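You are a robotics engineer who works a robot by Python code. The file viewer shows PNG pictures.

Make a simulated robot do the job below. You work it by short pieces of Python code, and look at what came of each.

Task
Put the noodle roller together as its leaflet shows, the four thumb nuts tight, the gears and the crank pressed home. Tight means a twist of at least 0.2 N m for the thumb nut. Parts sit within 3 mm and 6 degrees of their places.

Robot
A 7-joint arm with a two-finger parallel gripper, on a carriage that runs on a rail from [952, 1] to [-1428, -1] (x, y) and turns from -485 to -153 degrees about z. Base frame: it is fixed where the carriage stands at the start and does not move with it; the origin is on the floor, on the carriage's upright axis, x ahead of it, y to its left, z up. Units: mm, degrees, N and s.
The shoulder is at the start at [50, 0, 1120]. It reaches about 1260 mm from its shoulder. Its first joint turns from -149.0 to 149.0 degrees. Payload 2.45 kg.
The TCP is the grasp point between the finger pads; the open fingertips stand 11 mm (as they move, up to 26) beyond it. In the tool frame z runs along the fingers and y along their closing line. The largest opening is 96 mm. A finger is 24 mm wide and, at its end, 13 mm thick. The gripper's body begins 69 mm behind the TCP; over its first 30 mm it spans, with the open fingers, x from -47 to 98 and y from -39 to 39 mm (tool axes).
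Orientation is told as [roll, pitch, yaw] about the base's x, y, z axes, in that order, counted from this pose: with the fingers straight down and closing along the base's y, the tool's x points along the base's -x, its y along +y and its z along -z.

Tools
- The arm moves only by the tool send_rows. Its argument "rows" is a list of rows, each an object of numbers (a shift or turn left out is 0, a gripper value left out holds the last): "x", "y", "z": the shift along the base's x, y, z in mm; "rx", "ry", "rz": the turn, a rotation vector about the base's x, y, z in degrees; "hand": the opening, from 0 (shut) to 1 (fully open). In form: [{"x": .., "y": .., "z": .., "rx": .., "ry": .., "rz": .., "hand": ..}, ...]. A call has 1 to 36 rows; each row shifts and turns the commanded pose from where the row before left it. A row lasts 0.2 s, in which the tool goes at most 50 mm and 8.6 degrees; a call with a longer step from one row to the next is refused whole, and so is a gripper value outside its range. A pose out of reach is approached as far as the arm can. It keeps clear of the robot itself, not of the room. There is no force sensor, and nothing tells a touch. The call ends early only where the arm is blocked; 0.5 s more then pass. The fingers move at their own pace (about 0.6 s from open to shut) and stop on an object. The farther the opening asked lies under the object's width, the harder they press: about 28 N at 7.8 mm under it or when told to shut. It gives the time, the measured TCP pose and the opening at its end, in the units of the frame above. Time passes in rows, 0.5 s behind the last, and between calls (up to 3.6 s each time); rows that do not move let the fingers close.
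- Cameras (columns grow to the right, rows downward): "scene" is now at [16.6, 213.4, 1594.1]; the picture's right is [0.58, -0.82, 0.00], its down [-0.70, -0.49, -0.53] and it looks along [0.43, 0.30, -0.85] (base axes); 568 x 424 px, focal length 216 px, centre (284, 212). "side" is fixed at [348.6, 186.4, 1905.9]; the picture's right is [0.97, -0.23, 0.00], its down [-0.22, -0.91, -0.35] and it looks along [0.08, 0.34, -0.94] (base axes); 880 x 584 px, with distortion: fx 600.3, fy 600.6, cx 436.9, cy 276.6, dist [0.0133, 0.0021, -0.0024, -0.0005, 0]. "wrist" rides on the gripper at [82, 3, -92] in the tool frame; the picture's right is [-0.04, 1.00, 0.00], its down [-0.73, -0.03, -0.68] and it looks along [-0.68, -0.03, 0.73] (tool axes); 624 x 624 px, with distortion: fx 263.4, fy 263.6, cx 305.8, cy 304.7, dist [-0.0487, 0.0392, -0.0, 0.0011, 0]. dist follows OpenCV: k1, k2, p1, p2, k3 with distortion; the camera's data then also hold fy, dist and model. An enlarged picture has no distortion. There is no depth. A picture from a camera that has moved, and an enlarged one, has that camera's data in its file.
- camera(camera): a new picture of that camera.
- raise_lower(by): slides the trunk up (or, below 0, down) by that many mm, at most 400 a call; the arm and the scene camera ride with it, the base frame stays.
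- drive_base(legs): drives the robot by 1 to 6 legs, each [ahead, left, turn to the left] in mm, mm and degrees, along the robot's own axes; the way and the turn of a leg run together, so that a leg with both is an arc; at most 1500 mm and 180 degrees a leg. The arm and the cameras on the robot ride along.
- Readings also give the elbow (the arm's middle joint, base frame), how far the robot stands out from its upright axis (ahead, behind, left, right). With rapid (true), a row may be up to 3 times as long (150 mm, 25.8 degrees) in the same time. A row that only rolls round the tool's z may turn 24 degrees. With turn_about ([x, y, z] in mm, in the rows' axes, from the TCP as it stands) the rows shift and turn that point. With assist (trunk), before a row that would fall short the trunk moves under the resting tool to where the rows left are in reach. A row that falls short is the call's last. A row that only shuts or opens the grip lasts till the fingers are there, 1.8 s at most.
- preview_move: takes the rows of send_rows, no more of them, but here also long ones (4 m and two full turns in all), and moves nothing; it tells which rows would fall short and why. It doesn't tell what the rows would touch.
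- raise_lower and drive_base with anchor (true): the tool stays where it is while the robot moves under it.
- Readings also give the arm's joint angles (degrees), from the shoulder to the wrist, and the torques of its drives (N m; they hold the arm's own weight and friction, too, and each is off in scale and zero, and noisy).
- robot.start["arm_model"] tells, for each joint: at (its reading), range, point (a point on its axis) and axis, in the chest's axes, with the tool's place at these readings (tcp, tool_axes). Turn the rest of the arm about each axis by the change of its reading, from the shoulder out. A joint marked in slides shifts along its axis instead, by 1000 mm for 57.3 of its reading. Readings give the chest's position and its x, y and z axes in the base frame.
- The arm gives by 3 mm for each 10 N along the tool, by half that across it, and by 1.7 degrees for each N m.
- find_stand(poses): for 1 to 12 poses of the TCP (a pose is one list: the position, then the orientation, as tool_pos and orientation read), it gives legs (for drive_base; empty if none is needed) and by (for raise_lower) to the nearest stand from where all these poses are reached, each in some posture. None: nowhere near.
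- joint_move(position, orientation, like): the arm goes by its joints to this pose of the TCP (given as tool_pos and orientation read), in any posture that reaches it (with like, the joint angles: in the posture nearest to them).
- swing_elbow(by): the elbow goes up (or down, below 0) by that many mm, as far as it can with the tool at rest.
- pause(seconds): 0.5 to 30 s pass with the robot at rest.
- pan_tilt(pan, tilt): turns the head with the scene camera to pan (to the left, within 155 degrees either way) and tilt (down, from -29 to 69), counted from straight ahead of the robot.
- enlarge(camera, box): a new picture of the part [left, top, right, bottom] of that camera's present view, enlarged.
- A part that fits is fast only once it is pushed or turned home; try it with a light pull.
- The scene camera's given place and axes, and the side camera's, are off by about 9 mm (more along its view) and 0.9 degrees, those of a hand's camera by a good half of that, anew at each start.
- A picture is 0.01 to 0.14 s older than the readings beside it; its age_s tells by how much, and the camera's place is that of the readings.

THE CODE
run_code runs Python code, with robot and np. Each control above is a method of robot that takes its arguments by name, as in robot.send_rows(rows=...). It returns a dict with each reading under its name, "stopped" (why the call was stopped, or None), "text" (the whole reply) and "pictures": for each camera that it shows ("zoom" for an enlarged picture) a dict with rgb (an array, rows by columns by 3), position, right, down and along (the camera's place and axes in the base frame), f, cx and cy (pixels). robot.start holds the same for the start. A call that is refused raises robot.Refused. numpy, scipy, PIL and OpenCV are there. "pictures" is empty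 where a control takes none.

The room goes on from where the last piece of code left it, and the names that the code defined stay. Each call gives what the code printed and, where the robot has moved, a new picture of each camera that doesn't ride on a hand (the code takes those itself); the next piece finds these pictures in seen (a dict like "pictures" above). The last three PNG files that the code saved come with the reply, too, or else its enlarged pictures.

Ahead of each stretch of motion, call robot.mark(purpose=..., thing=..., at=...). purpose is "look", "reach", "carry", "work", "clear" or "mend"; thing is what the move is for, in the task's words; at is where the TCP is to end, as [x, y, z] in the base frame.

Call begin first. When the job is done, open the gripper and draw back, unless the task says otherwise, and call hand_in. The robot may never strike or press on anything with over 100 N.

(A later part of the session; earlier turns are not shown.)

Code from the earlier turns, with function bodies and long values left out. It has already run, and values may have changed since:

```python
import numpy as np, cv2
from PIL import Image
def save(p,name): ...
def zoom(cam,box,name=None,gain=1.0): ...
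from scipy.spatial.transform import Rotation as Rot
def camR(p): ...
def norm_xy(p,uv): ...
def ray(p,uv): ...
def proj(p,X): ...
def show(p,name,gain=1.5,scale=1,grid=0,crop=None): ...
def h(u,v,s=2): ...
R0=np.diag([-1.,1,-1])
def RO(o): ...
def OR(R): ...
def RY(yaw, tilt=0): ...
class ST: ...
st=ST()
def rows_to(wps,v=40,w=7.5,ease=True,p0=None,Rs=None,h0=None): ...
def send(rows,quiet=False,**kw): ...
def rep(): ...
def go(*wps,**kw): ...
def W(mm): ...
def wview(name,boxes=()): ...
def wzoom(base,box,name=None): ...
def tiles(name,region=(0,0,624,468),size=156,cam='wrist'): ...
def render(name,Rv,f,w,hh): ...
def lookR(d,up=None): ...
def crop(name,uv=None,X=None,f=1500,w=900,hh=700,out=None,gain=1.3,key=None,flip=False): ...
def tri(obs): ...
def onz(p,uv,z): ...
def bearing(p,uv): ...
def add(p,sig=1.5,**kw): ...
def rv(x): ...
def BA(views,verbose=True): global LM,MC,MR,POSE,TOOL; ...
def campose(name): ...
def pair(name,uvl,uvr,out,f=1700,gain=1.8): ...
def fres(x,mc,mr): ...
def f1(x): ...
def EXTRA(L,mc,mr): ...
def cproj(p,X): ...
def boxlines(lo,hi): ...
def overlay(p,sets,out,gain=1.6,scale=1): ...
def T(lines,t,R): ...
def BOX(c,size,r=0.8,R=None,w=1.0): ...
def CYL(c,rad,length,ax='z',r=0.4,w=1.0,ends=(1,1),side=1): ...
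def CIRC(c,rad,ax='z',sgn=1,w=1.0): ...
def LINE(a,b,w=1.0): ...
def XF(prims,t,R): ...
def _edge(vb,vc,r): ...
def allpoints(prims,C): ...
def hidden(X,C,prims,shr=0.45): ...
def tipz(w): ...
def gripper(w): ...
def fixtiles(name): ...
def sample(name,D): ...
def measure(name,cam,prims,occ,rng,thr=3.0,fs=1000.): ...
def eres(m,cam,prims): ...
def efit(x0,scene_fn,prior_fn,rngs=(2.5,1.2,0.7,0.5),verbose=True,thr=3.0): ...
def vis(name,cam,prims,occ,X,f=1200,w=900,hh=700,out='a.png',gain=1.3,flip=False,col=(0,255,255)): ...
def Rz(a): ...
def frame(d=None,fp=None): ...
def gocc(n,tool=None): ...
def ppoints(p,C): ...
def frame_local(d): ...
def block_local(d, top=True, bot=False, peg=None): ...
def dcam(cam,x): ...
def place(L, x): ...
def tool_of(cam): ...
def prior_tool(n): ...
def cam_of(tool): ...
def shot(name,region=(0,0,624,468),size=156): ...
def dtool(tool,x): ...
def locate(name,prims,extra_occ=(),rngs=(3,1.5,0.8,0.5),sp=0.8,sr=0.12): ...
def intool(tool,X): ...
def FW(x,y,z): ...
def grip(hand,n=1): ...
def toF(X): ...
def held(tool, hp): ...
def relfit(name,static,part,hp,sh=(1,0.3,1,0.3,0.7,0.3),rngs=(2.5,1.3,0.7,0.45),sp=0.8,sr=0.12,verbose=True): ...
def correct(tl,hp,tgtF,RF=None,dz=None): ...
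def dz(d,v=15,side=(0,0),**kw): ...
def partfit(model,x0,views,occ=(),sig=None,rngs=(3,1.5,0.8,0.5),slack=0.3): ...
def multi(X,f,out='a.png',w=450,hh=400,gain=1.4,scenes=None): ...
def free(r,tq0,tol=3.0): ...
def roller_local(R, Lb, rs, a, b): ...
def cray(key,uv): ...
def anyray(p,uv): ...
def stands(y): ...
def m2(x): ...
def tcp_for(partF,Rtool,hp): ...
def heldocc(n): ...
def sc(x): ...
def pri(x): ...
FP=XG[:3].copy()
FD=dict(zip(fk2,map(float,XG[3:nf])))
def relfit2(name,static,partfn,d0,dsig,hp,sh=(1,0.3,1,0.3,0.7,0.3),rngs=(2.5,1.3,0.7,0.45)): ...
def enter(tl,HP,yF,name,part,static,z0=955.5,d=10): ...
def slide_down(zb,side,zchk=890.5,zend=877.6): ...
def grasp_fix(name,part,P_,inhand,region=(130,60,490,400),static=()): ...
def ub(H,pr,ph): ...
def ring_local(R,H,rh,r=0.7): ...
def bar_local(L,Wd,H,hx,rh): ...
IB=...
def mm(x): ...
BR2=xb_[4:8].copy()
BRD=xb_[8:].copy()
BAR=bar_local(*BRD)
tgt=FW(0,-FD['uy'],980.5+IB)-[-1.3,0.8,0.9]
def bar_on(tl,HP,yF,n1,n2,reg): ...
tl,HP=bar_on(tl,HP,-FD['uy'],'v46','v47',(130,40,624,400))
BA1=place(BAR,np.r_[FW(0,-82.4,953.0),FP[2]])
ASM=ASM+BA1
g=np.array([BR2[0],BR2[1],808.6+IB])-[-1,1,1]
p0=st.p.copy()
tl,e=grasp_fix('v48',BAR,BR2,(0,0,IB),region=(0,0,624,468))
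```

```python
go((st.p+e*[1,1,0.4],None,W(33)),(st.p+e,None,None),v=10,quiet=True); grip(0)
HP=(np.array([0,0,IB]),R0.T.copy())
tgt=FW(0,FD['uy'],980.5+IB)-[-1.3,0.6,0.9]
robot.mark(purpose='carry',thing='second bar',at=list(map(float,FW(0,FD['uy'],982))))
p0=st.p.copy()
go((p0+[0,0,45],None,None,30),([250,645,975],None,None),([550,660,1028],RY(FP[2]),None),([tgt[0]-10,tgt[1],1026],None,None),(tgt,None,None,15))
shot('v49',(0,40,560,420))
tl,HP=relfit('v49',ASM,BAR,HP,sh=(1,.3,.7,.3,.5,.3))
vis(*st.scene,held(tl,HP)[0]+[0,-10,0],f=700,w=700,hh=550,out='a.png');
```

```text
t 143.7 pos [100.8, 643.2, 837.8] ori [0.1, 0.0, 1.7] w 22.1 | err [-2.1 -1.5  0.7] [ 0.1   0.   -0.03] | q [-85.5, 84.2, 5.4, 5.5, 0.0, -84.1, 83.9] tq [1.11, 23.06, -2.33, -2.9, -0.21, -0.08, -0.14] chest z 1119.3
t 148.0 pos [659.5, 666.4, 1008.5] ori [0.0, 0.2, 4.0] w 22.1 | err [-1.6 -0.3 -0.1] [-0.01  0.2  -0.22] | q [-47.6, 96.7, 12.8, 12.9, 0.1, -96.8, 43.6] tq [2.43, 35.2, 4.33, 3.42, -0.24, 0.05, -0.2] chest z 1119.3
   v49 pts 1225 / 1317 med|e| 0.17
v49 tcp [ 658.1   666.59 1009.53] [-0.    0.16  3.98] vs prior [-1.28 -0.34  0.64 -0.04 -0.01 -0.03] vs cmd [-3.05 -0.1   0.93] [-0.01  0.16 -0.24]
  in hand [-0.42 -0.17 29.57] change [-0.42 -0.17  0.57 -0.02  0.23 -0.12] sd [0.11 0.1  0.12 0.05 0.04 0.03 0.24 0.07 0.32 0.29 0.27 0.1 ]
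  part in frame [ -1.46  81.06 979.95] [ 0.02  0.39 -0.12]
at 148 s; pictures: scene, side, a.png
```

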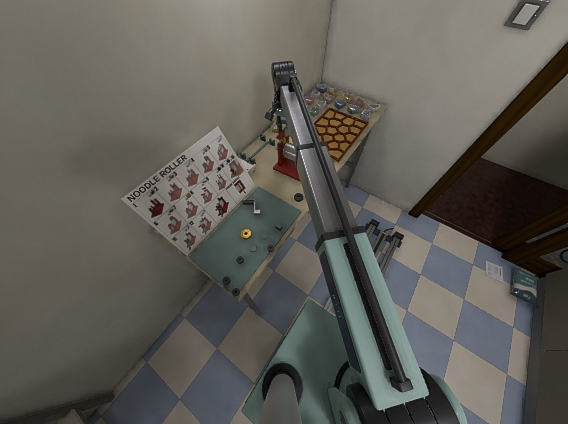

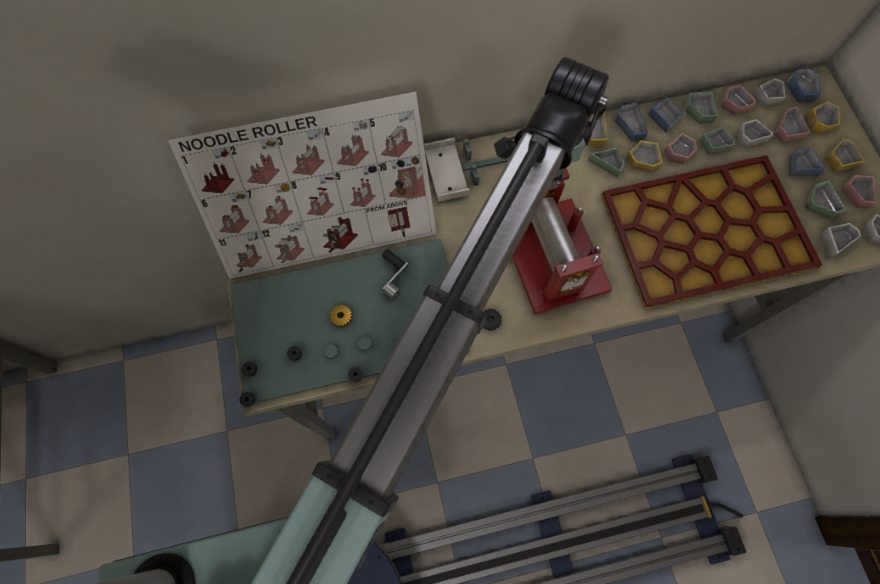

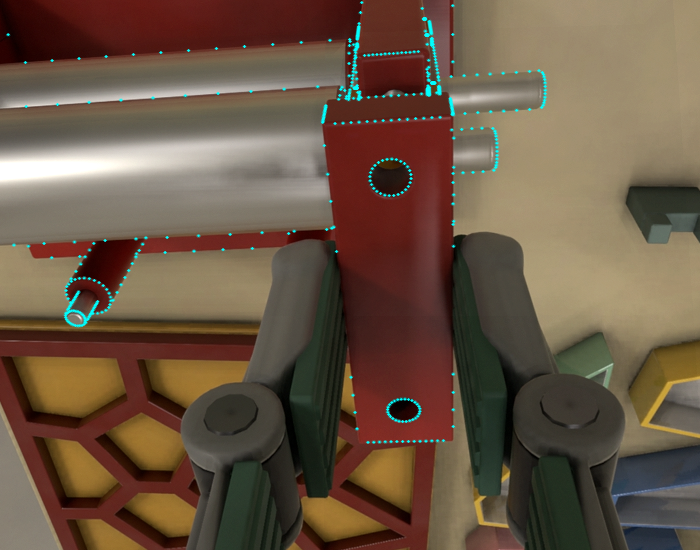

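```python
tl,HP=bar_on(tl,HP,FD['uy'],'v50','v51',(0,40,500,400))
```

```text
t 149.1 pos [659.8, 667.1, 999.7] ori [-0.3, -0.4, 4.3] w 22.1 | err [-2.5 -0.4  1.4] [-0.28 -0.03 -0.04] | q [-47.6, 96.1, 12.8, 12.9, -0.4, -95.8, 43.3] tq [3.05, 34.31, 3.25, 2.11, -0.51, -0.23, -0.14] chest z 1119.3
   v50 pts 1105 / 1199 med|e| 0.14
v50 tcp [659.5  667.09 999.37] [-0.16 -0.43  4.34] vs prior [-0.51 -0.23 -0.09  0.04 -0.03  0.  ] vs cmd [-2.84 -0.44  1.03] [-0.14 -0.05 -0.  ]
  in hand [-0.49 -0.17 29.67] change [-0.07 -0.    0.1  -0.   -0.15 -0.02] sd [0.11 0.1  0.12 0.05 0.05 0.03 0.23 0.06 0.32 0.19 0.29 0.09]
  part in frame [  0.36  81.37 969.71] [-0.14 -0.35  0.26]
t 150.1 pos [660.1, 665.9, 981.6] ori [-0.2, -0.4, 4.3] w 22.1 | err [-2.  -1.9  1.4] [-0.18 -0.02 -0.04] | q [-47.7, 95.0, 12.7, 12.8, -0.4, -94.8, 43.3] tq [2.0, 31.16, 1.92, 1.26, -0.2, -0.27, -0.14] chest z 1119.4
   v51 pts 1055 / 1141 med|e| 0.14
v51 tcp [659.1  666.89 982.88] [-0.12 -0.5   4.35] vs prior [-0.7   0.38  1.27  0.04 -0.06  0.02] vs cmd [-3.01 -0.88  2.64] [-0.09 -0.12  0.01]
  in hand [-0.52 -0.22 29.7 ] change [-0.03 -0.05  0.03 -0.02 -0.28 -0.  ] sd [0.1  0.07 0.11 0.04 0.05 0.03 0.23 0.07 0.34 0.19 0.32 0.1 ]
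  part in frame [  0.01  81.18 953.18] [-0.08 -0.7   0.27]
at 150 s; pictures: scene, side, a.png
```

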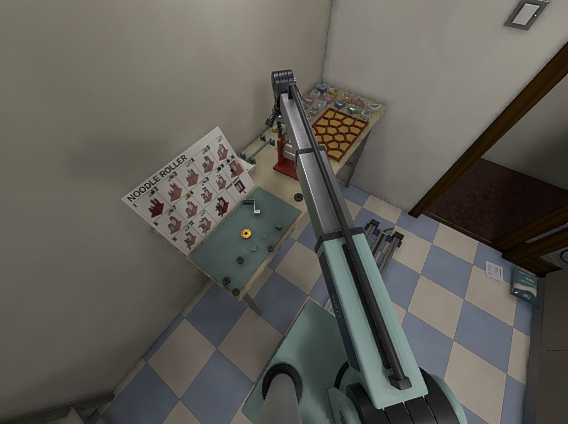

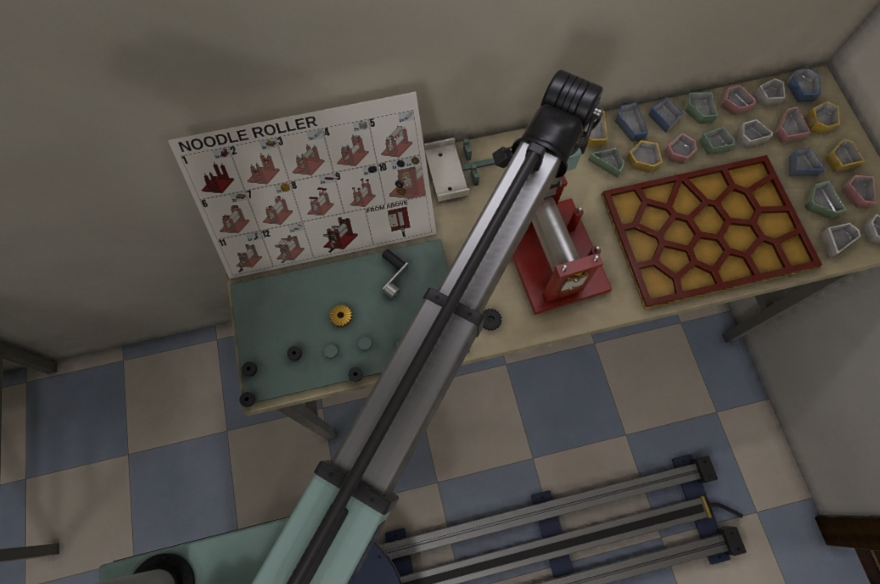

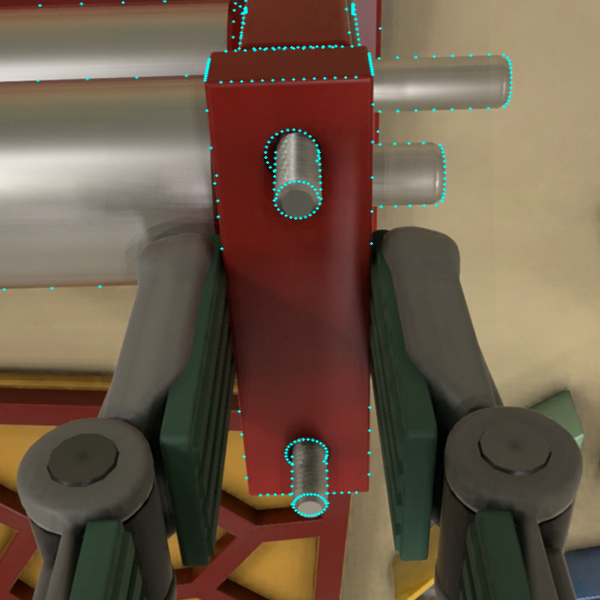

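```python
robot.mark(purpose='clear',thing='second bar',at=list(map(float,FW(0,FD['uy'],1065))))
grip(W(34))
BA2=place(BAR,np.r_[FW(0,81.25,953.1),FP[2]+0.2]); ASM=ASM+BA2
def nut_local(R,H,rh): return [CYL((0,0,H/2),R,H,r=0.5),CIRC((0,0,H),rh,w=1.5)]
def mm(x): return sum([XF(nut_local(*x[8:11]),np.array([x[2*i],x[2*i+1],x[11]]),np.eye(3)) for i in range(4)],[])
xn=partfit(mm,[252.9,439.8,149.7,505,65,495.2,54.5,440.8,13.3,15,3.3,808.6],['side','scene','v44','v48','v30'],sig=[2]*8+[1,2,1,.3],rngs=(2.5,1.5,1.0,0.6),slack=0.7)
NUTS=[np.array([xn[2*i],xn[2*i+1],xn[11]]) for i in range(4)]; ND=xn[8:11].copy(); NUT=nut_local(*ND)
ims=[vis(*st.scenes[i][:2],[],[],NUTS[k]+[0,0,8],f=11*np.linalg.norm(st.scenes[i][1][0]-NUTS[k]),w=400,hh=400,out=None,gain=2.8) for k,i in((1,2),(0,4))]+[vis(*st.scenes[2],NUTS[1]+[0,0,8],f=11*170,w=400,hh=400,out=None,gain=2.8)]
c=crop('v7',X=FW(-29,-81.8,964),f=2000,w=1200,hh=400,key='th'); 
c=crop('v7',X=FW(-29,-81.8,964),f=1500,w=400,hh=900,key='th')
Image.fromarray(np.hstack(ims)).save('a.png'); Image.fromarray(np.rot90(c['rgb']).copy()).save('b.png')
```

```text
t 150.6 pos [661.1, 666.3, 980.2] ori [-0.1, -0.3, 4.3] w 33.4 | err [-1.  -1.5 -0. ] [-0.09  0.09 -0.04] | q [-47.6, 94.9, 12.7, 12.8, -0.2, -94.8, 43.3] tq [1.25, 34.14, 2.68, 2.33, -0.37, 0.03, -0.18] chest z 1119.2
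   side pts 390 / 390 med|e| 0.19
   scene pts 389 / 389 med|e| 0.26
   v44 pts 265 / 307 med|e| 0.12
   v48 pts 204 / 238 med|e| 0.19
   v30 pts 160 / 173 med|e| 0.09
fit [253.43 440.8  150.2  506.23  65.26 496.24  54.82 441.62  13.27  14.34   3.3  808.8 ] sd [0.33 0.32 0.32 0.32 0.32 0.33 0.33 0.33 0.03 0.15 0.02 0.25] slack [ 0.4 -0.3 -0.4  0.1 -0.3  0.7 -0.5 -0.  -0.2 -0.4 -0.  -0.7  0.2  0.1 -0.2]
at 151 s; pictures: scene, side, a.png, b.png
```

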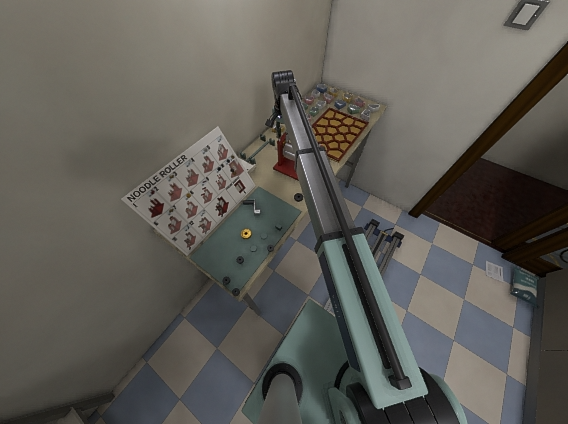

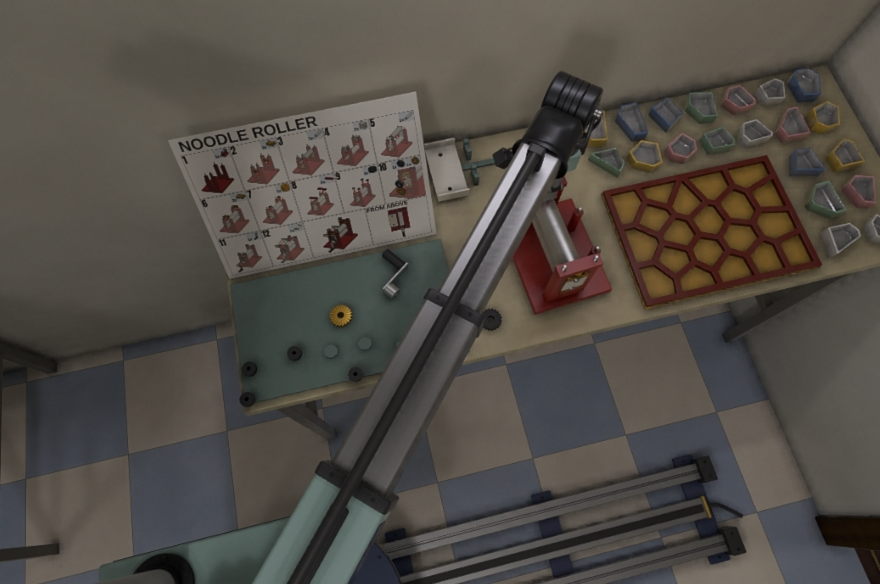

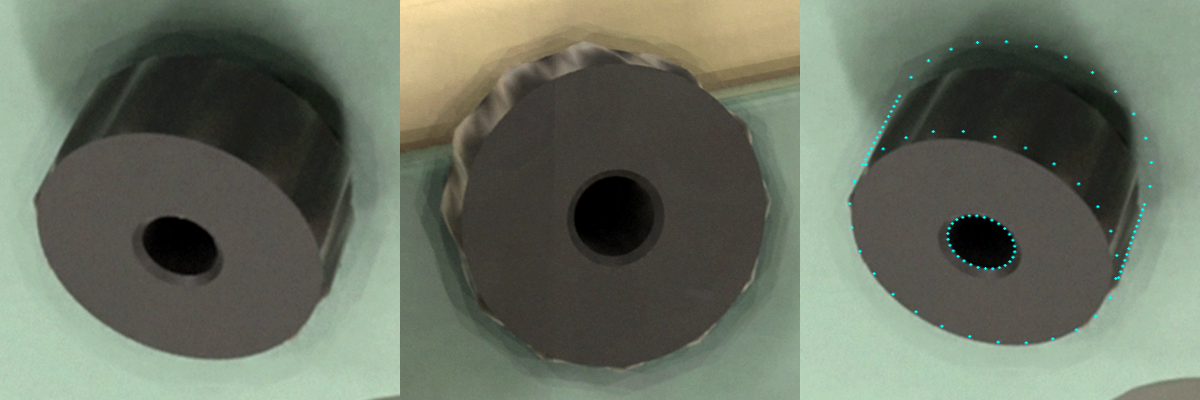

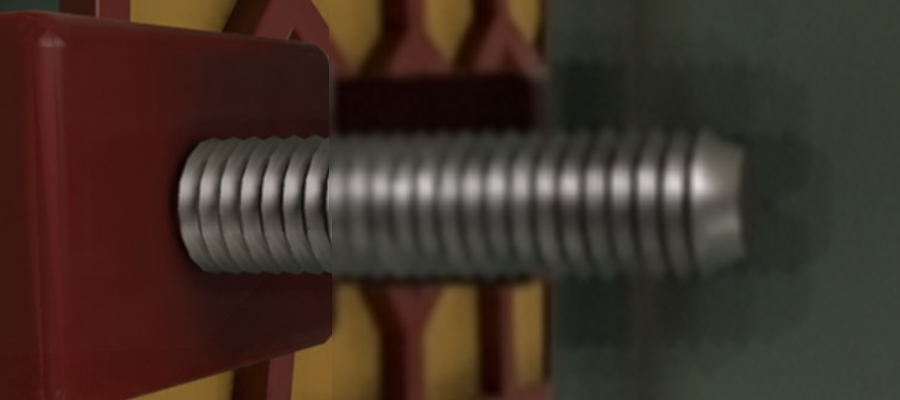

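```python
def nut_local(R,H,rh,z0): return [CYL((0,0,(H+z0)/2),R,H-z0,r=0.3,side=0.4),CIRC((0,0,H-0.7),rh,w=1.0)]
def mm(x): return sum([XF(nut_local(*x[8:12]),np.array([x[2*i],x[2*i+1],808.7]),np.eye(3)) for i in range(4)],[])
xn=partfit(mm,np.r_[xn[:8],12.9,14.6,3.3,3.0],['side','scene','v44','v48','v30','v41','v22'],sig=[2]*8+[1,2,1,2],rngs=(1.5,1.0,0.6),slack=0.7)
NUTS=[np.array([xn[2*i],xn[2*i+1],808.7]) for i in range(4)]; ND=xn[8:12].copy(); NUT=nut_local(*ND)
S_={s[0]:s for s in st.scenes}
ims=[vis(n,S_[n][1],S_[n][2] if ov else [],[],NUTS[k]+[0,0,8],f=10*np.linalg.norm(S_[n][1][0]-NUTS[k]),w=400,hh=400,out=None,gain=2.8) for k,n,ov in((1,'v44',1),(1,'v48',0),(0,'v44',0),(2,'v48',0),(3,'v48',0),(1,'v41',0))]
Image.fromarray(np.vstack([np.hstack(ims[:3]),np.hstack(ims[3:])])).save('a.png')
```

```text
side pts 278 / 278 med|e| 0.50
   scene pts 277 / 277 med|e| 0.23
   v44 pts 213 / 217 med|e| 0.12
   v48 pts 175 / 175 med|e| 0.16
   v30 pts 113 / 113 med|e| 0.14
   v41 pts 84 / 89 med|e| 0.10
   v22 pts 0 / 0 med|e| -1.00
fit [253.53 440.96 150.41 506.22  65.44 496.17  54.96 441.69  12.92  15.19   3.3    4.21] sd [0.34 0.32 0.3  0.3  0.31 0.32 0.34 0.35 0.04 0.39 1.   0.41] slack [ 0.5 -0.3 -0.4  0.3 -0.2  0.2 -0.2 -0.1 -0.1 -0.3  0.2 -0.3  0.2  0.2 -0.2 -0.3  0.   0.6  0.   0.   0. ]
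at 151 s; pictures: a.png
```

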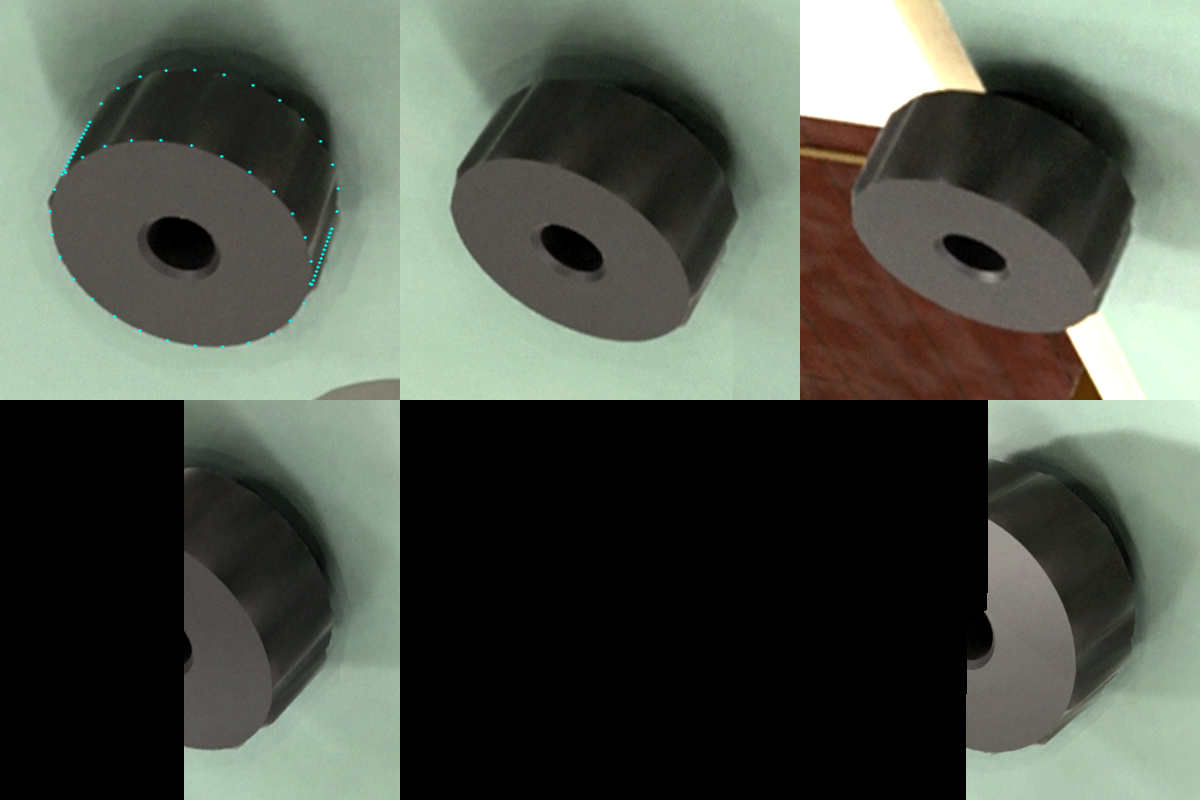

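```python
NUT=[CYL((0,0,9.7),12.9,11.0,r=0.3,side=0.4),CIRC((0,0,14.8),3.35),dict(CYL((0,0,2.1),9,4.2,w=0),inf=0)]
IN=29.5
c0=st.last['chest position'][2]; b0=np.array(st.last['tool_pos'])
r=robot.raise_lower(by=80); st.last=r; print(r['text'])
st.p=st.p+[0,0,r['chest position'][2]-c0]; rep()
def az(p): return np.degrees(np.arctan2(p[1]-0.6,p[0]-49))
for n in NUTS: 
    print(robot.preview_move(rows=rows_to([(n+[0,0,IN],RY(az(n)),None)],v=400,w=60,ease=False))['text'])
```

```text
time: 152.1
tool_pos: [658.7, 666.1, 1060.1]
orientation: [-0.1, -0.4, 4.3]
gripper_width: 33.4
joint angles: [-47.6, 94.7, 12.7, 12.8, -0.3, -94.6, 43.3]
joint torques: [2.0, 33.91, 2.74, 1.69, -0.18, 0.03, -0.15]
elbow: [590.2, 598.2, 1269.5]
trunk travel left (down, up): [-705.0, 5.0]
robot x, y, heading: [-1.1, 4.2, -0.0]
stands out: [1162.0, 1638.0, 720.0, 218.0]
chest position: [-0.3, 0.8, 1201.2]
chest axes: [[1.0, 0.0, -0.0001], [0.0, 1.0, -0.0001], [0.0001, 0.0001, 1.0]]
head pan, tilt: [35.1, 58.3]
t 152.1 pos [658.7, 666.1, 1060.1] ori [-0.1, -0.4, 4.3] w 33.4 | err [-3.4 -1.7 -2.1] [-0.08 -0.01 -0.04] | q [-47.6, 94.7, 12.7, 12.8, -0.3, -94.6, 43.3] tq [2.0, 33.91, 2.74, 1.69, -0.18, 0.03, -0.15] chest z 1201.2
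every row is in reach
every row is in reach
every row is in reach
every row is in reach
at 152 s; pictures: scene, side
```

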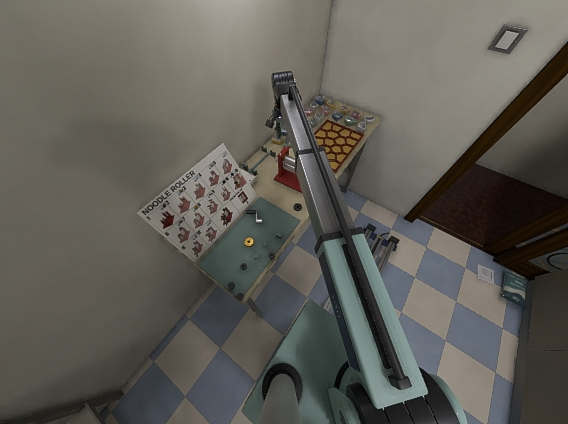

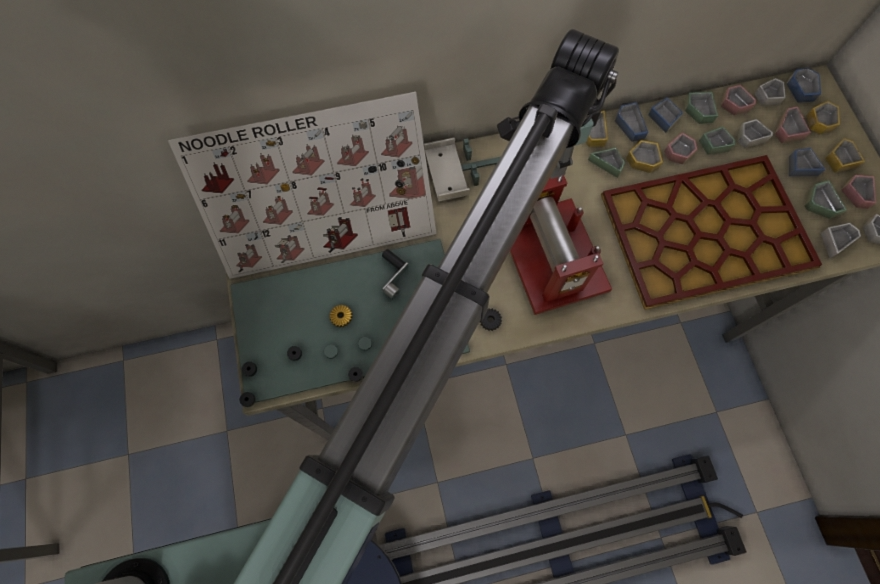

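```python
st.p=st.p+[-1.8,0.2,-1.0]
def yaw_of(R): return OR(R)[2]
def path_yaw(pts,y0,y1,hand=None,v=40,w=8.0,last_v=None,upto=None):
    """waypoints with the yaw spread along the way (up to point index upto)"""
    P_=[st.p]+[np.array(p,float) for p in pts]; L=np.r_[0,np.cumsum([np.linalg.norm(b-a) for a,b in zip(P_[:-1],P_[1:])])]
    k=len(pts) if upto is None else upto; wps=[]
    for i in range(1,len(P_)):
        a0=min(L[i-1]/L[k],1);a1=min(L[i]/L[k],1); n=int(abs(y1-y0)*(a1-a0)//80)+1
        for j in range(1,n+1):
            a=a0+(a1-a0)*j/n; wp=(P_[i-1]+(P_[i]-P_[i-1])*j/n,RY(y0+(y1-y0)*a),hand if i>=2 else None)
            wps.append(wp+((last_v,) if (last_v and i==len(P_)-1) else ()))
    return rows_to(wps,v=v,w=w)
g=NUTS[0]+[0,0,IN]
robot.mark(purpose='reach',thing='first thumb nut',at=list(map(float,g)))
send(path_yaw([[560,610,1045],[300,465,935],g+[0,0,55],g+[0,0,19]],4.3,108,hand=W(40),last_v=22,upto=3))
tl,e=grasp_fix('v52',NUT,np.r_[NUTS[0],0],(0,0,IN))
vis('v52',POSE['v52'],place(NUT,np.r_[NUTS[0],0]),gocc('v52'),NUTS[0]+[0,0,12],f=1300,w=600,hh=450,out='a.png',gain=2);
```

```text
t 156.1 pos [254.6, 439.6, 858.0] ori [-0.2, -0.1, 108.3] w 39.9 | err [ 1.1 -1.4  0.8] [ 0.16 -0.16  0.3 ] | q [-65.1, 75.2, 1.1, 1.2, -0.1, -75.0, -43.1] tq [1.82, 17.94, -7.41, -7.13, -0.21, -0.1, -0.13] chest z 1201.1
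   v52 pts 90 / 97 med|e| 0.08
v52 tcp [255.38 440.71 857.14] [ -0.19  -0.09 108.34] vs prior [ 1.32  0.57 -0.14 -0.   -0.01 -0.  ] sd [0.17 0.44 0.64 0.12 0.12 0.12] vs cmd [ 1.85 -0.26 -0.06] [ 0.14 -0.15  0.34]
in tool [-0.75  1.83 48.44]
at 156 s; pictures: scene, side, a.png
```

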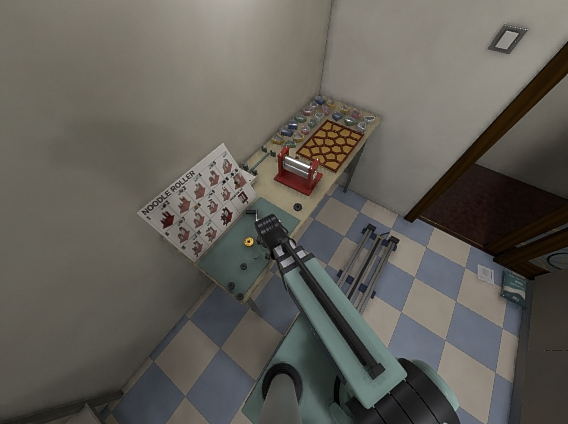

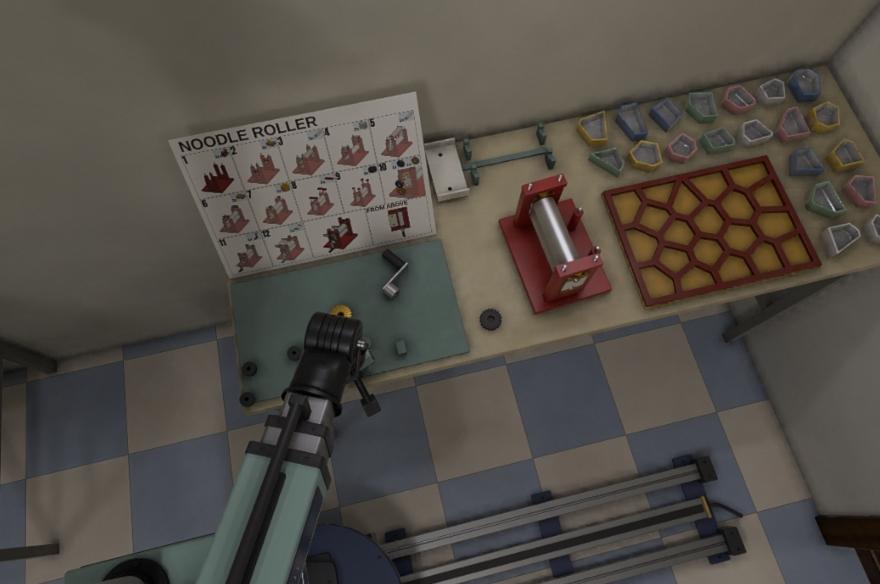

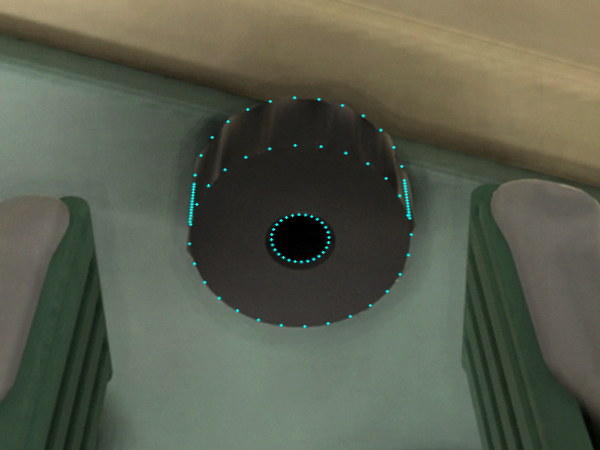

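```python
def take(e,w=None):
    go((st.p+e*[1,1,0.4],None,None if w is None else W(w)),(st.p+e,None,None),v=10,quiet=True); return grip(0)
take(e,35)
HP=(np.array([0,0,IN]),R0.T.copy())
SF=(-29,-FD['uy']); tgt=FW(*SF,980+IN); Y0=az(tgt)+166
robot.mark(purpose='carry',thing='first thumb nut',at=list(map(float,FW(*SF,1003))))
p0=st.p.copy()
send(path_yaw([p0+[0,0,45],[380,465,975],[580,495,1027],tgt+[-6,0,15],tgt],108,Y0,last_v=15,upto=4))
shot('v53',(0,0,624,420))
tl,HP=relfit('v53',ASM,NUT,HP,sh=(1,.3,.7,.3,.5,.01))
vis(*st.scene,held(tl,HP)[0]+[0,0,0],f=700,w=900,hh=650,out='a.png',gain=1.6);
```

```text
t 157.7 pos [252.3, 440.3, 838.0] ori [-0.2, -0.1, 108.3] w 26.4 | err [ 0.7 -0.8 -0.3] [ 0.16 -0.16  0.3 ] | q [-65.4, 73.1, 1.3, 1.3, -0.1, -72.8, -42.8] tq [1.56, 16.85, -8.48, -8.47, -0.17, -0.02, -0.14] chest z 1201.1
t 161.2 pos [643.1, 501.0, 1009.1] ori [0.0, -0.4, -154.0] w 26.4 | err [ 0.1 -1.  -0.4] [-0.18  0.36 -0.17] | q [-40.2, 91.8, 9.1, 9.1, 0.1, -92.0, -165.8] tq [1.97, 28.34, 1.49, 1.24, -0.22, 0.11, -0.07] chest z 1201.1
   v53 pts 1041 / 1290 med|e| 0.16
v53 tcp [ 643.75  501.82 1009.5 ] [   0.03   -0.27 -153.83] vs prior [ 1.19  0.71  0.08  0.03 -0.05  0.13] vs cmd [ 0.77 -0.16  0.  ] [-0.14  0.23  0.  ]
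  in hand [-0.13 -0.26 29.37] change [-0.13 -0.26 -0.13 -0.09 -0.11 -0.  ] sd [0.09 0.09 0.15 0.06 0.05 0.04 0.38 0.1  0.46 0.29 0.46 0.01]
  part in frame [-28.58 -81.89 980.13] [   0.12   -0.37 -158.05]
at 161 s; pictures: scene, side, a.png
```

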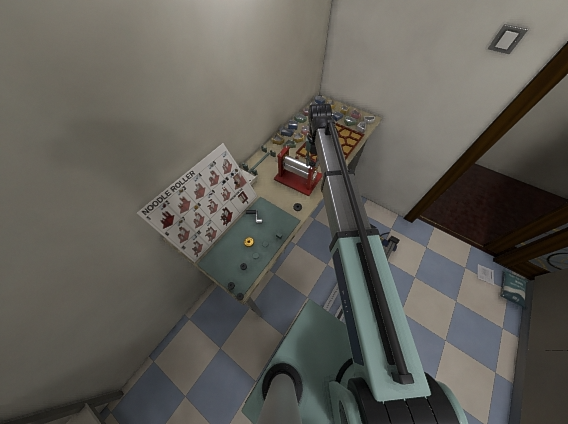

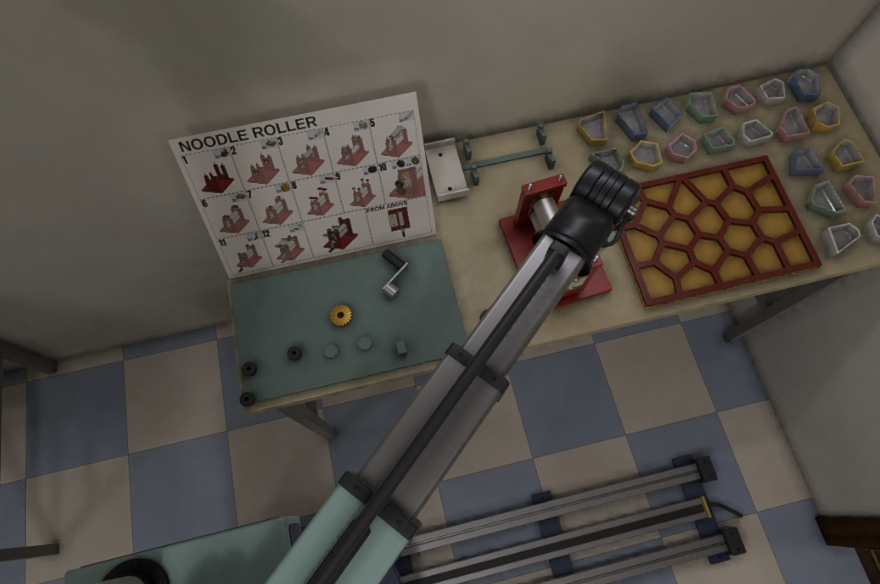

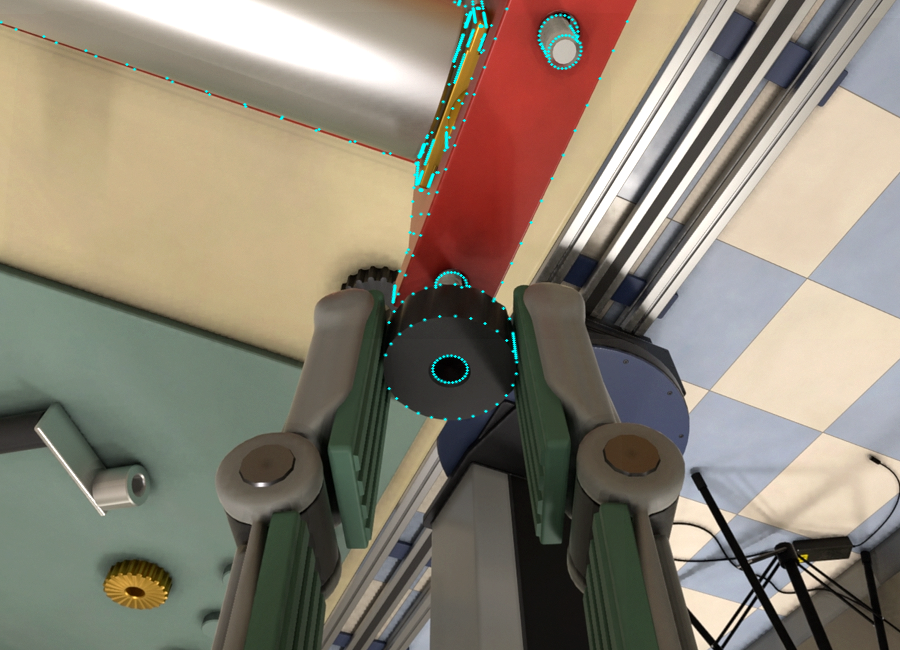

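```python
def level(tl):
    z=tl[1][:,2]; ax=np.cross(z,[0,0,-1.]); return Rot.from_rotvec(ax).as_matrix()
t=held(tl,HP)[0]; e=FW(*SF,0)-t; e[2]=0
tq0=st.last['joint torques'][1]
r=go((st.p+e+[0,0,-2],level(tl)@st.R,None,3),(st.p+e+[0,0,-8],None,None,4),ease=False)
for i in range(3):
    if tq0-r['joint torques'][1]<2.0: r=dz(-3,v=4)
shot('v54',(130,0,520,400)); tl,HP=relfit('v54',ASM,NUT,HP,sh=(.5,.3,.7,.3,1,.01))
vis(*st.scene,held(tl,HP)[0]+[0,0,5],f=1400,w=500,hh=500,out='a.png',gain=1.6);
```

```text
t 162.2 pos [642.2, 500.8, 1000.9] ori [-0.1, 0.4, -154.1] w 26.4 | err [-0.3 -1.2 -0.6] [ 0.12 -0.09 -0.27] | q [-40.2, 91.2, 9.0, 9.1, 0.1, -90.9, -165.8] tq [1.68, 27.91, 1.12, 0.39, -0.33, 0.08, -0.14] chest z 1201.1
t 163.0 pos [642.8, 501.0, 997.2] ori [-0.1, 0.4, -154.1] w 26.4 | err [ 0.3 -1.  -1.3] [ 0.12 -0.09 -0.27] | q [-40.2, 91.0, 9.0, 9.1, 0.1, -90.7, -165.8] tq [2.29, 28.73, 0.41, -0.13, -0.28, -0.02, -0.12] chest z 1201.1
t 163.5 pos [642.4, 501.3, 996.8] ori [-0.2, 0.3, -154.1] w 26.4 | err [-0.1 -0.7  1.3] [ 0.17  0.05 -0.27] | q [-40.2, 90.9, 9.0, 9.1, 0.1, -90.6, -165.7] tq [2.05, 26.29, -0.48, -0.47, -0.24, -0.23, -0.1] chest z 1201.2
   v54 pts 654 / 882 med|e| 0.17
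v54 tcp [642.92 501.83 996.92] [  -0.12    0.3  -154.01] vs prior [ 0.75  0.05 -0.06 -0.04 -0.05  0.04] vs cmd [ 0.37 -0.22  1.42] [ 0.09  0.01 -0.18]
  in hand [-0.26 -0.17 28.96] change [-0.13  0.09 -0.42  0.03 -0.29  0.  ] sd [0.11 0.12 0.34 0.07 0.08 0.06 0.33 0.11 0.4  0.29 0.75 0.01]
  part in frame [-29.25 -81.78 967.96] [  -0.05   -0.1  -158.23]
at 164 s; pictures: scene, side, a.png
```

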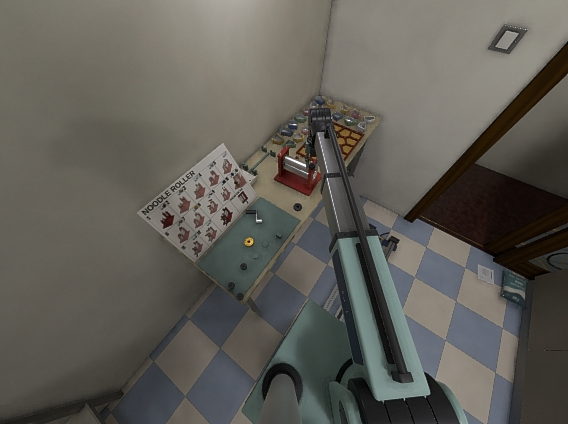

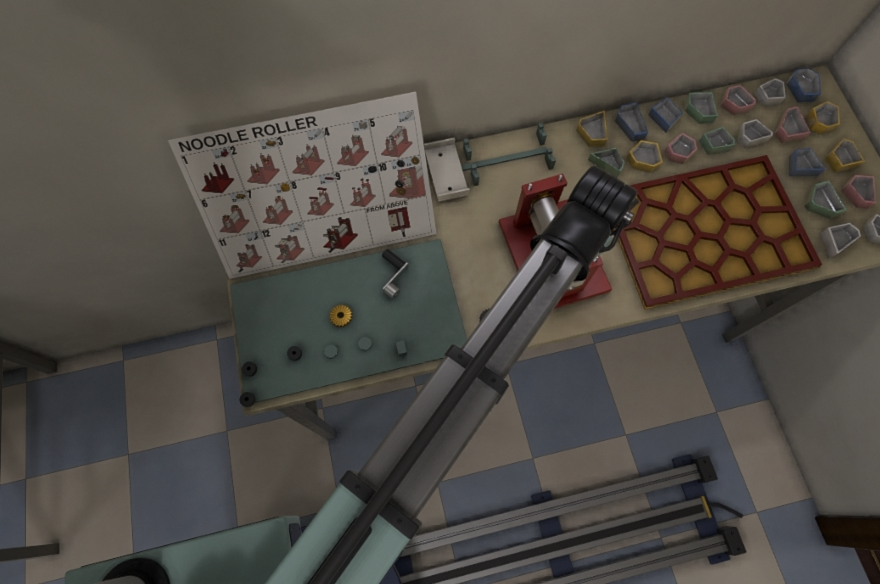

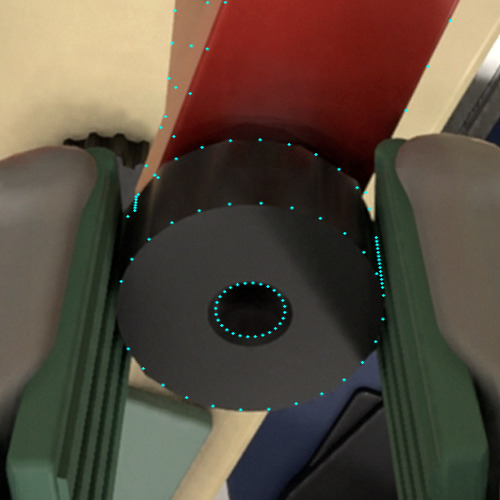

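```python
def roll_rows(deg,step=23.5,hand=None):
    n=int(np.ceil(abs(deg)/step)); z=st.R[:,2]*deg/n
    return [dict(rx=float(z[0]),ry=float(z[1]),rz=float(z[2]),**({} if hand is None else {'hand':hand})) for _ in range(n)]
robot.mark(purpose='work',thing='first thumb nut',at=list(map(float,FW(*SF,993.5))))
r=send(roll_rows(165))
if abs(r['joint torques'][6]+0.14)<0.15: r=send(roll_rows(167))
shot('v55',(130,0,520,400)); tl,HP=relfit('v55',ASM,NUT,HP,sh=(.5,.3,.7,.3,1,.01))
vis(*st.scene,held(tl,HP)[0]+[0,0,5],f=1000,w=500,hh=500,out='a.png',gain=1.6);
```

```text
t 165.9 pos [642.2, 502.7, 996.0] ori [-0.2, -0.7, 41.1] w 25.8 | err [-0.3  0.7  0.5] [ 0.17 -0.43 -0.07] | q [-40.3, 90.8, 9.0, 9.0, -0.2, -90.1, -0.8] tq [1.11, 25.21, -3.16, -5.16, -0.17, -0.87, -0.06] chest z 1201.2
t 168.1 pos [642.4, 500.7, 996.1] ori [0.2, 0.1, -125.8] w 25.8 | err [-0.1 -1.3  0.6] [-0.18  0.01  0.03] | q [-40.3, 90.8, 9.0, 9.1, -0.2, -90.6, 166.1] tq [-0.99, 25.96, -0.72, -2.36, 0.06, -0.37, -0.07] chest z 1201.2
   v55 pts 662 / 729 med|e| 0.15
v55 tcp [642.82 502.26 995.83] [   0.25    0.21 -125.86] vs prior [ 0.38  1.15 -0.05  0.08 -0.07 -0.06] vs cmd [0.28 0.21 0.33] [-0.12 -0.1  -0.03]
  in hand [-0.38 -0.14 28.61] change [-0.12  0.04 -0.34  0.02 -0.29  0.  ] sd [0.08 0.14 0.22 0.08 0.05 0.06 0.34 0.12 0.4  0.29 0.76 0.01]
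  part in frame [-29.32 -81.73 967.21] [   0.3    -0.48 -130.08]
at 168 s; pictures: scene, side, a.png
```

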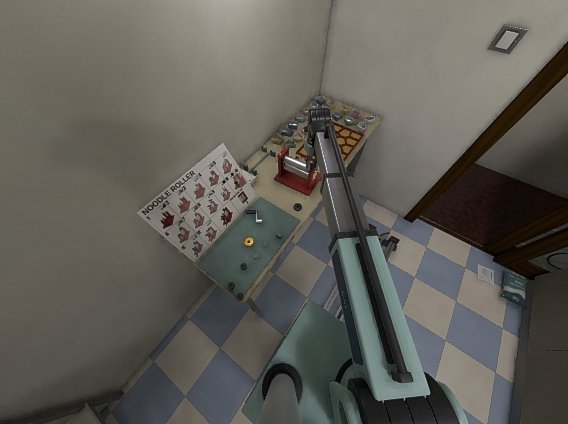

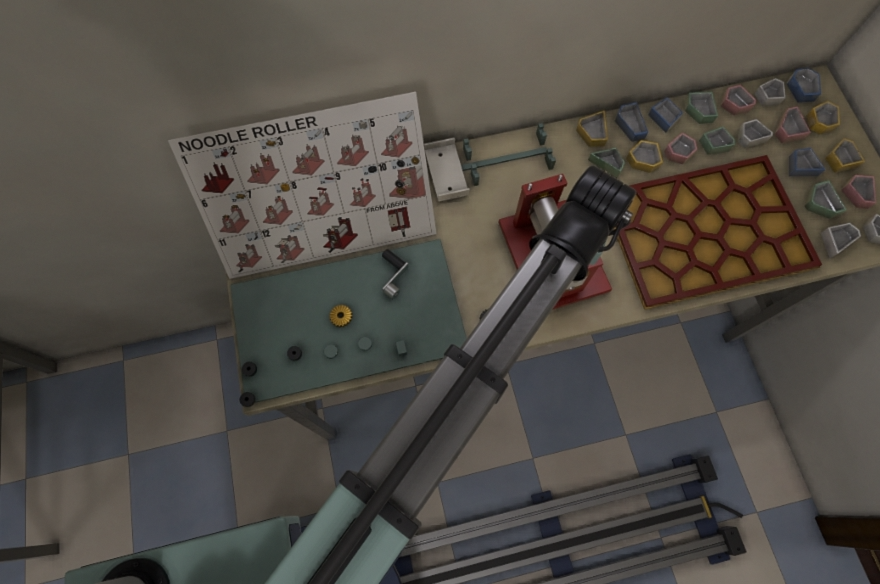

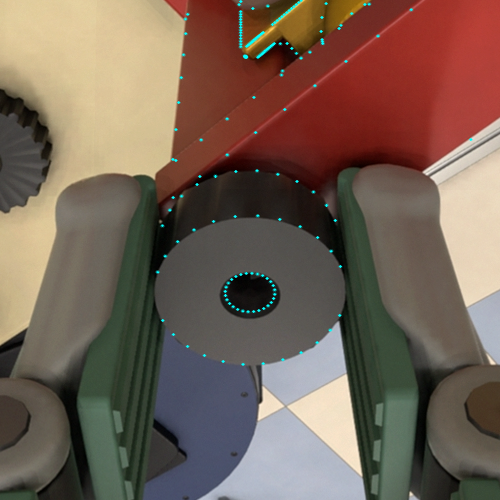

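```python
def rewind(dzz=-0.7,to=-166):
    q7=st.last['joint angles'][6]
    rows=[dict(hand=W(35))]+roll_rows(to-q7,hand=W(35))+[dict(z=dzz,hand=W(35)),dict(hand=0.0)]
    return send(rows,quiet=True)
def brief(r): print('   q7',r['joint angles'][6],'tq7',r['joint torques'][6],'tq2',r['joint torques'][1],'z',r['tool_pos'][2],'w',r['gripper_width'],'yawerr %.2f'%np.degrees(Rot.from_matrix(RO(r['orientation'])@st.R.T).as_rotvec())[2])
def turn(deg): r=send(roll_rows(deg),quiet=True); brief(r); return r
brief(rewind())
r=turn(332)
shot('v56',(130,0,520,400)); tl,HP=relfit('v56',ASM,NUT,(np.array([0,0,29.]),HP[1]),sh=(.5,.3,1,.3,1,.01))
vis(*st.scene,held(tl,HP)[0]+[0,0,5],f=1000,w=400,hh=400,out='a.png',gain=1.6);
```

```text
q7 -166.2 tq7 -0.12 tq2 28.74 z 994.4 w 26.7 yawerr 0.13
   q7 165.8 tq7 -0.1 tq2 31.54 z 993.9 w 26.7 yawerr 0.23
   v56 pts 673 / 762 med|e| 0.14
v56 tcp [642.15 501.33 994.24] [   0.16    0.05 -125.61] vs prior [ 1.   -0.02  0.37  0.04 -0.06 -0.09] vs cmd [-0.39 -0.72 -0.56] [-0.2   0.07  0.12]
  in hand [ 0.14 -0.06 28.66] change [ 0.14 -0.06 -0.34 -0.01 -0.38 -0.  ] sd [0.07 0.14 0.22 0.08 0.05 0.06 0.36 0.12 0.46 0.29 0.77 0.01]
  part in frame [-29.75 -82.29 965.58] [   0.22   -1.03 -129.83]
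at 177 s; pictures: scene, side, a.png
```

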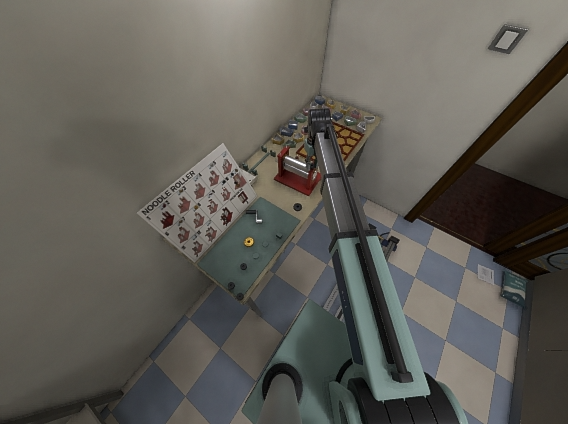

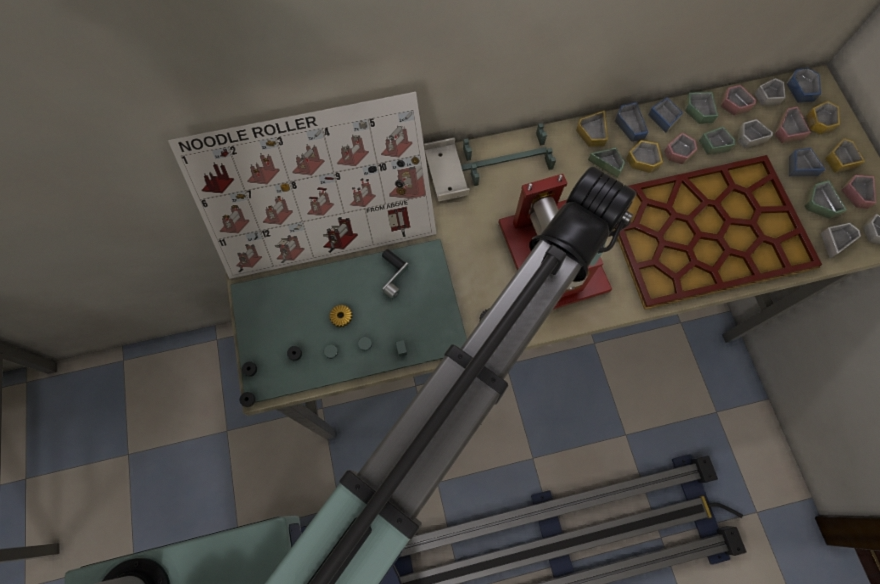

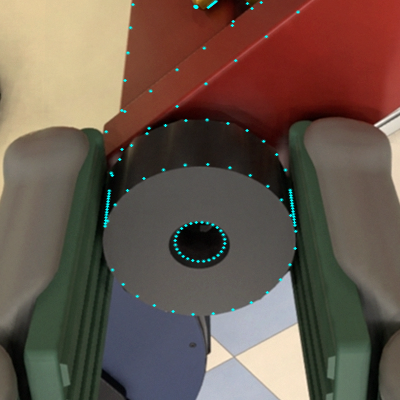

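```python
TQ0=-0.13
def load(r): return r['joint torques'][6]-TQ0
tot=664; done=False
for k in range(3):
    rewind(-1.0)
    for part in (166,166):
        r=turn(part); tot+=part
        if abs(load(r))>0.17: done=True; break
    if done: break
print(tot)
shot('v57',(130,0,520,400)); tl,HP=relfit('v57',ASM,NUT,(np.array([0,0,29.]),HP[1]),sh=(.5,.3,1,.3,1,.01))
vis(*st.scene,held(tl,HP)[0]+[0,0,5],f=1000,w=400,hh=400,out='a.png',gain=1.6);
```

```text
q7 0.2 tq7 -0.12 tq2 29.57 z 992.7 w 26.7 yawerr 0.13
   q7 166.2 tq7 -0.1 tq2 30.12 z 993.0 w 26.7 yawerr 0.03
   q7 -0.2 tq7 -0.14 tq2 28.97 z 992.8 w 26.2 yawerr 0.23
   q7 165.7 tq7 -0.11 tq2 30.93 z 990.4 w 26.2 yawerr 0.23
   q7 -0.3 tq7 0.25 tq2 28.73 z 991.2 w 26.8 yawerr 0.63
1494
   v57 pts 1134 / 1314 med|e| 0.23
v57 tcp [642.52 502.06 990.58] [-0.05 -0.42 40.76] vs prior [ 0.3   1.22 -0.45  0.09  0.05  0.15] vs cmd [-0.03  0.02 -1.22] [ 0.09 -0.13  0.79]
  in hand [ 0.13  0.02 29.32] change [ 0.13  0.02  0.32  0.   -0.13  0.  ] sd [0.11 0.07 0.15 0.05 0.05 0.03 0.42 0.19 0.56 0.3  0.97 0.01]
  part in frame [-29.38 -81.64 961.26] [ 0.01 -1.63 36.54]
at 203 s; pictures: scene, side, a.png
```

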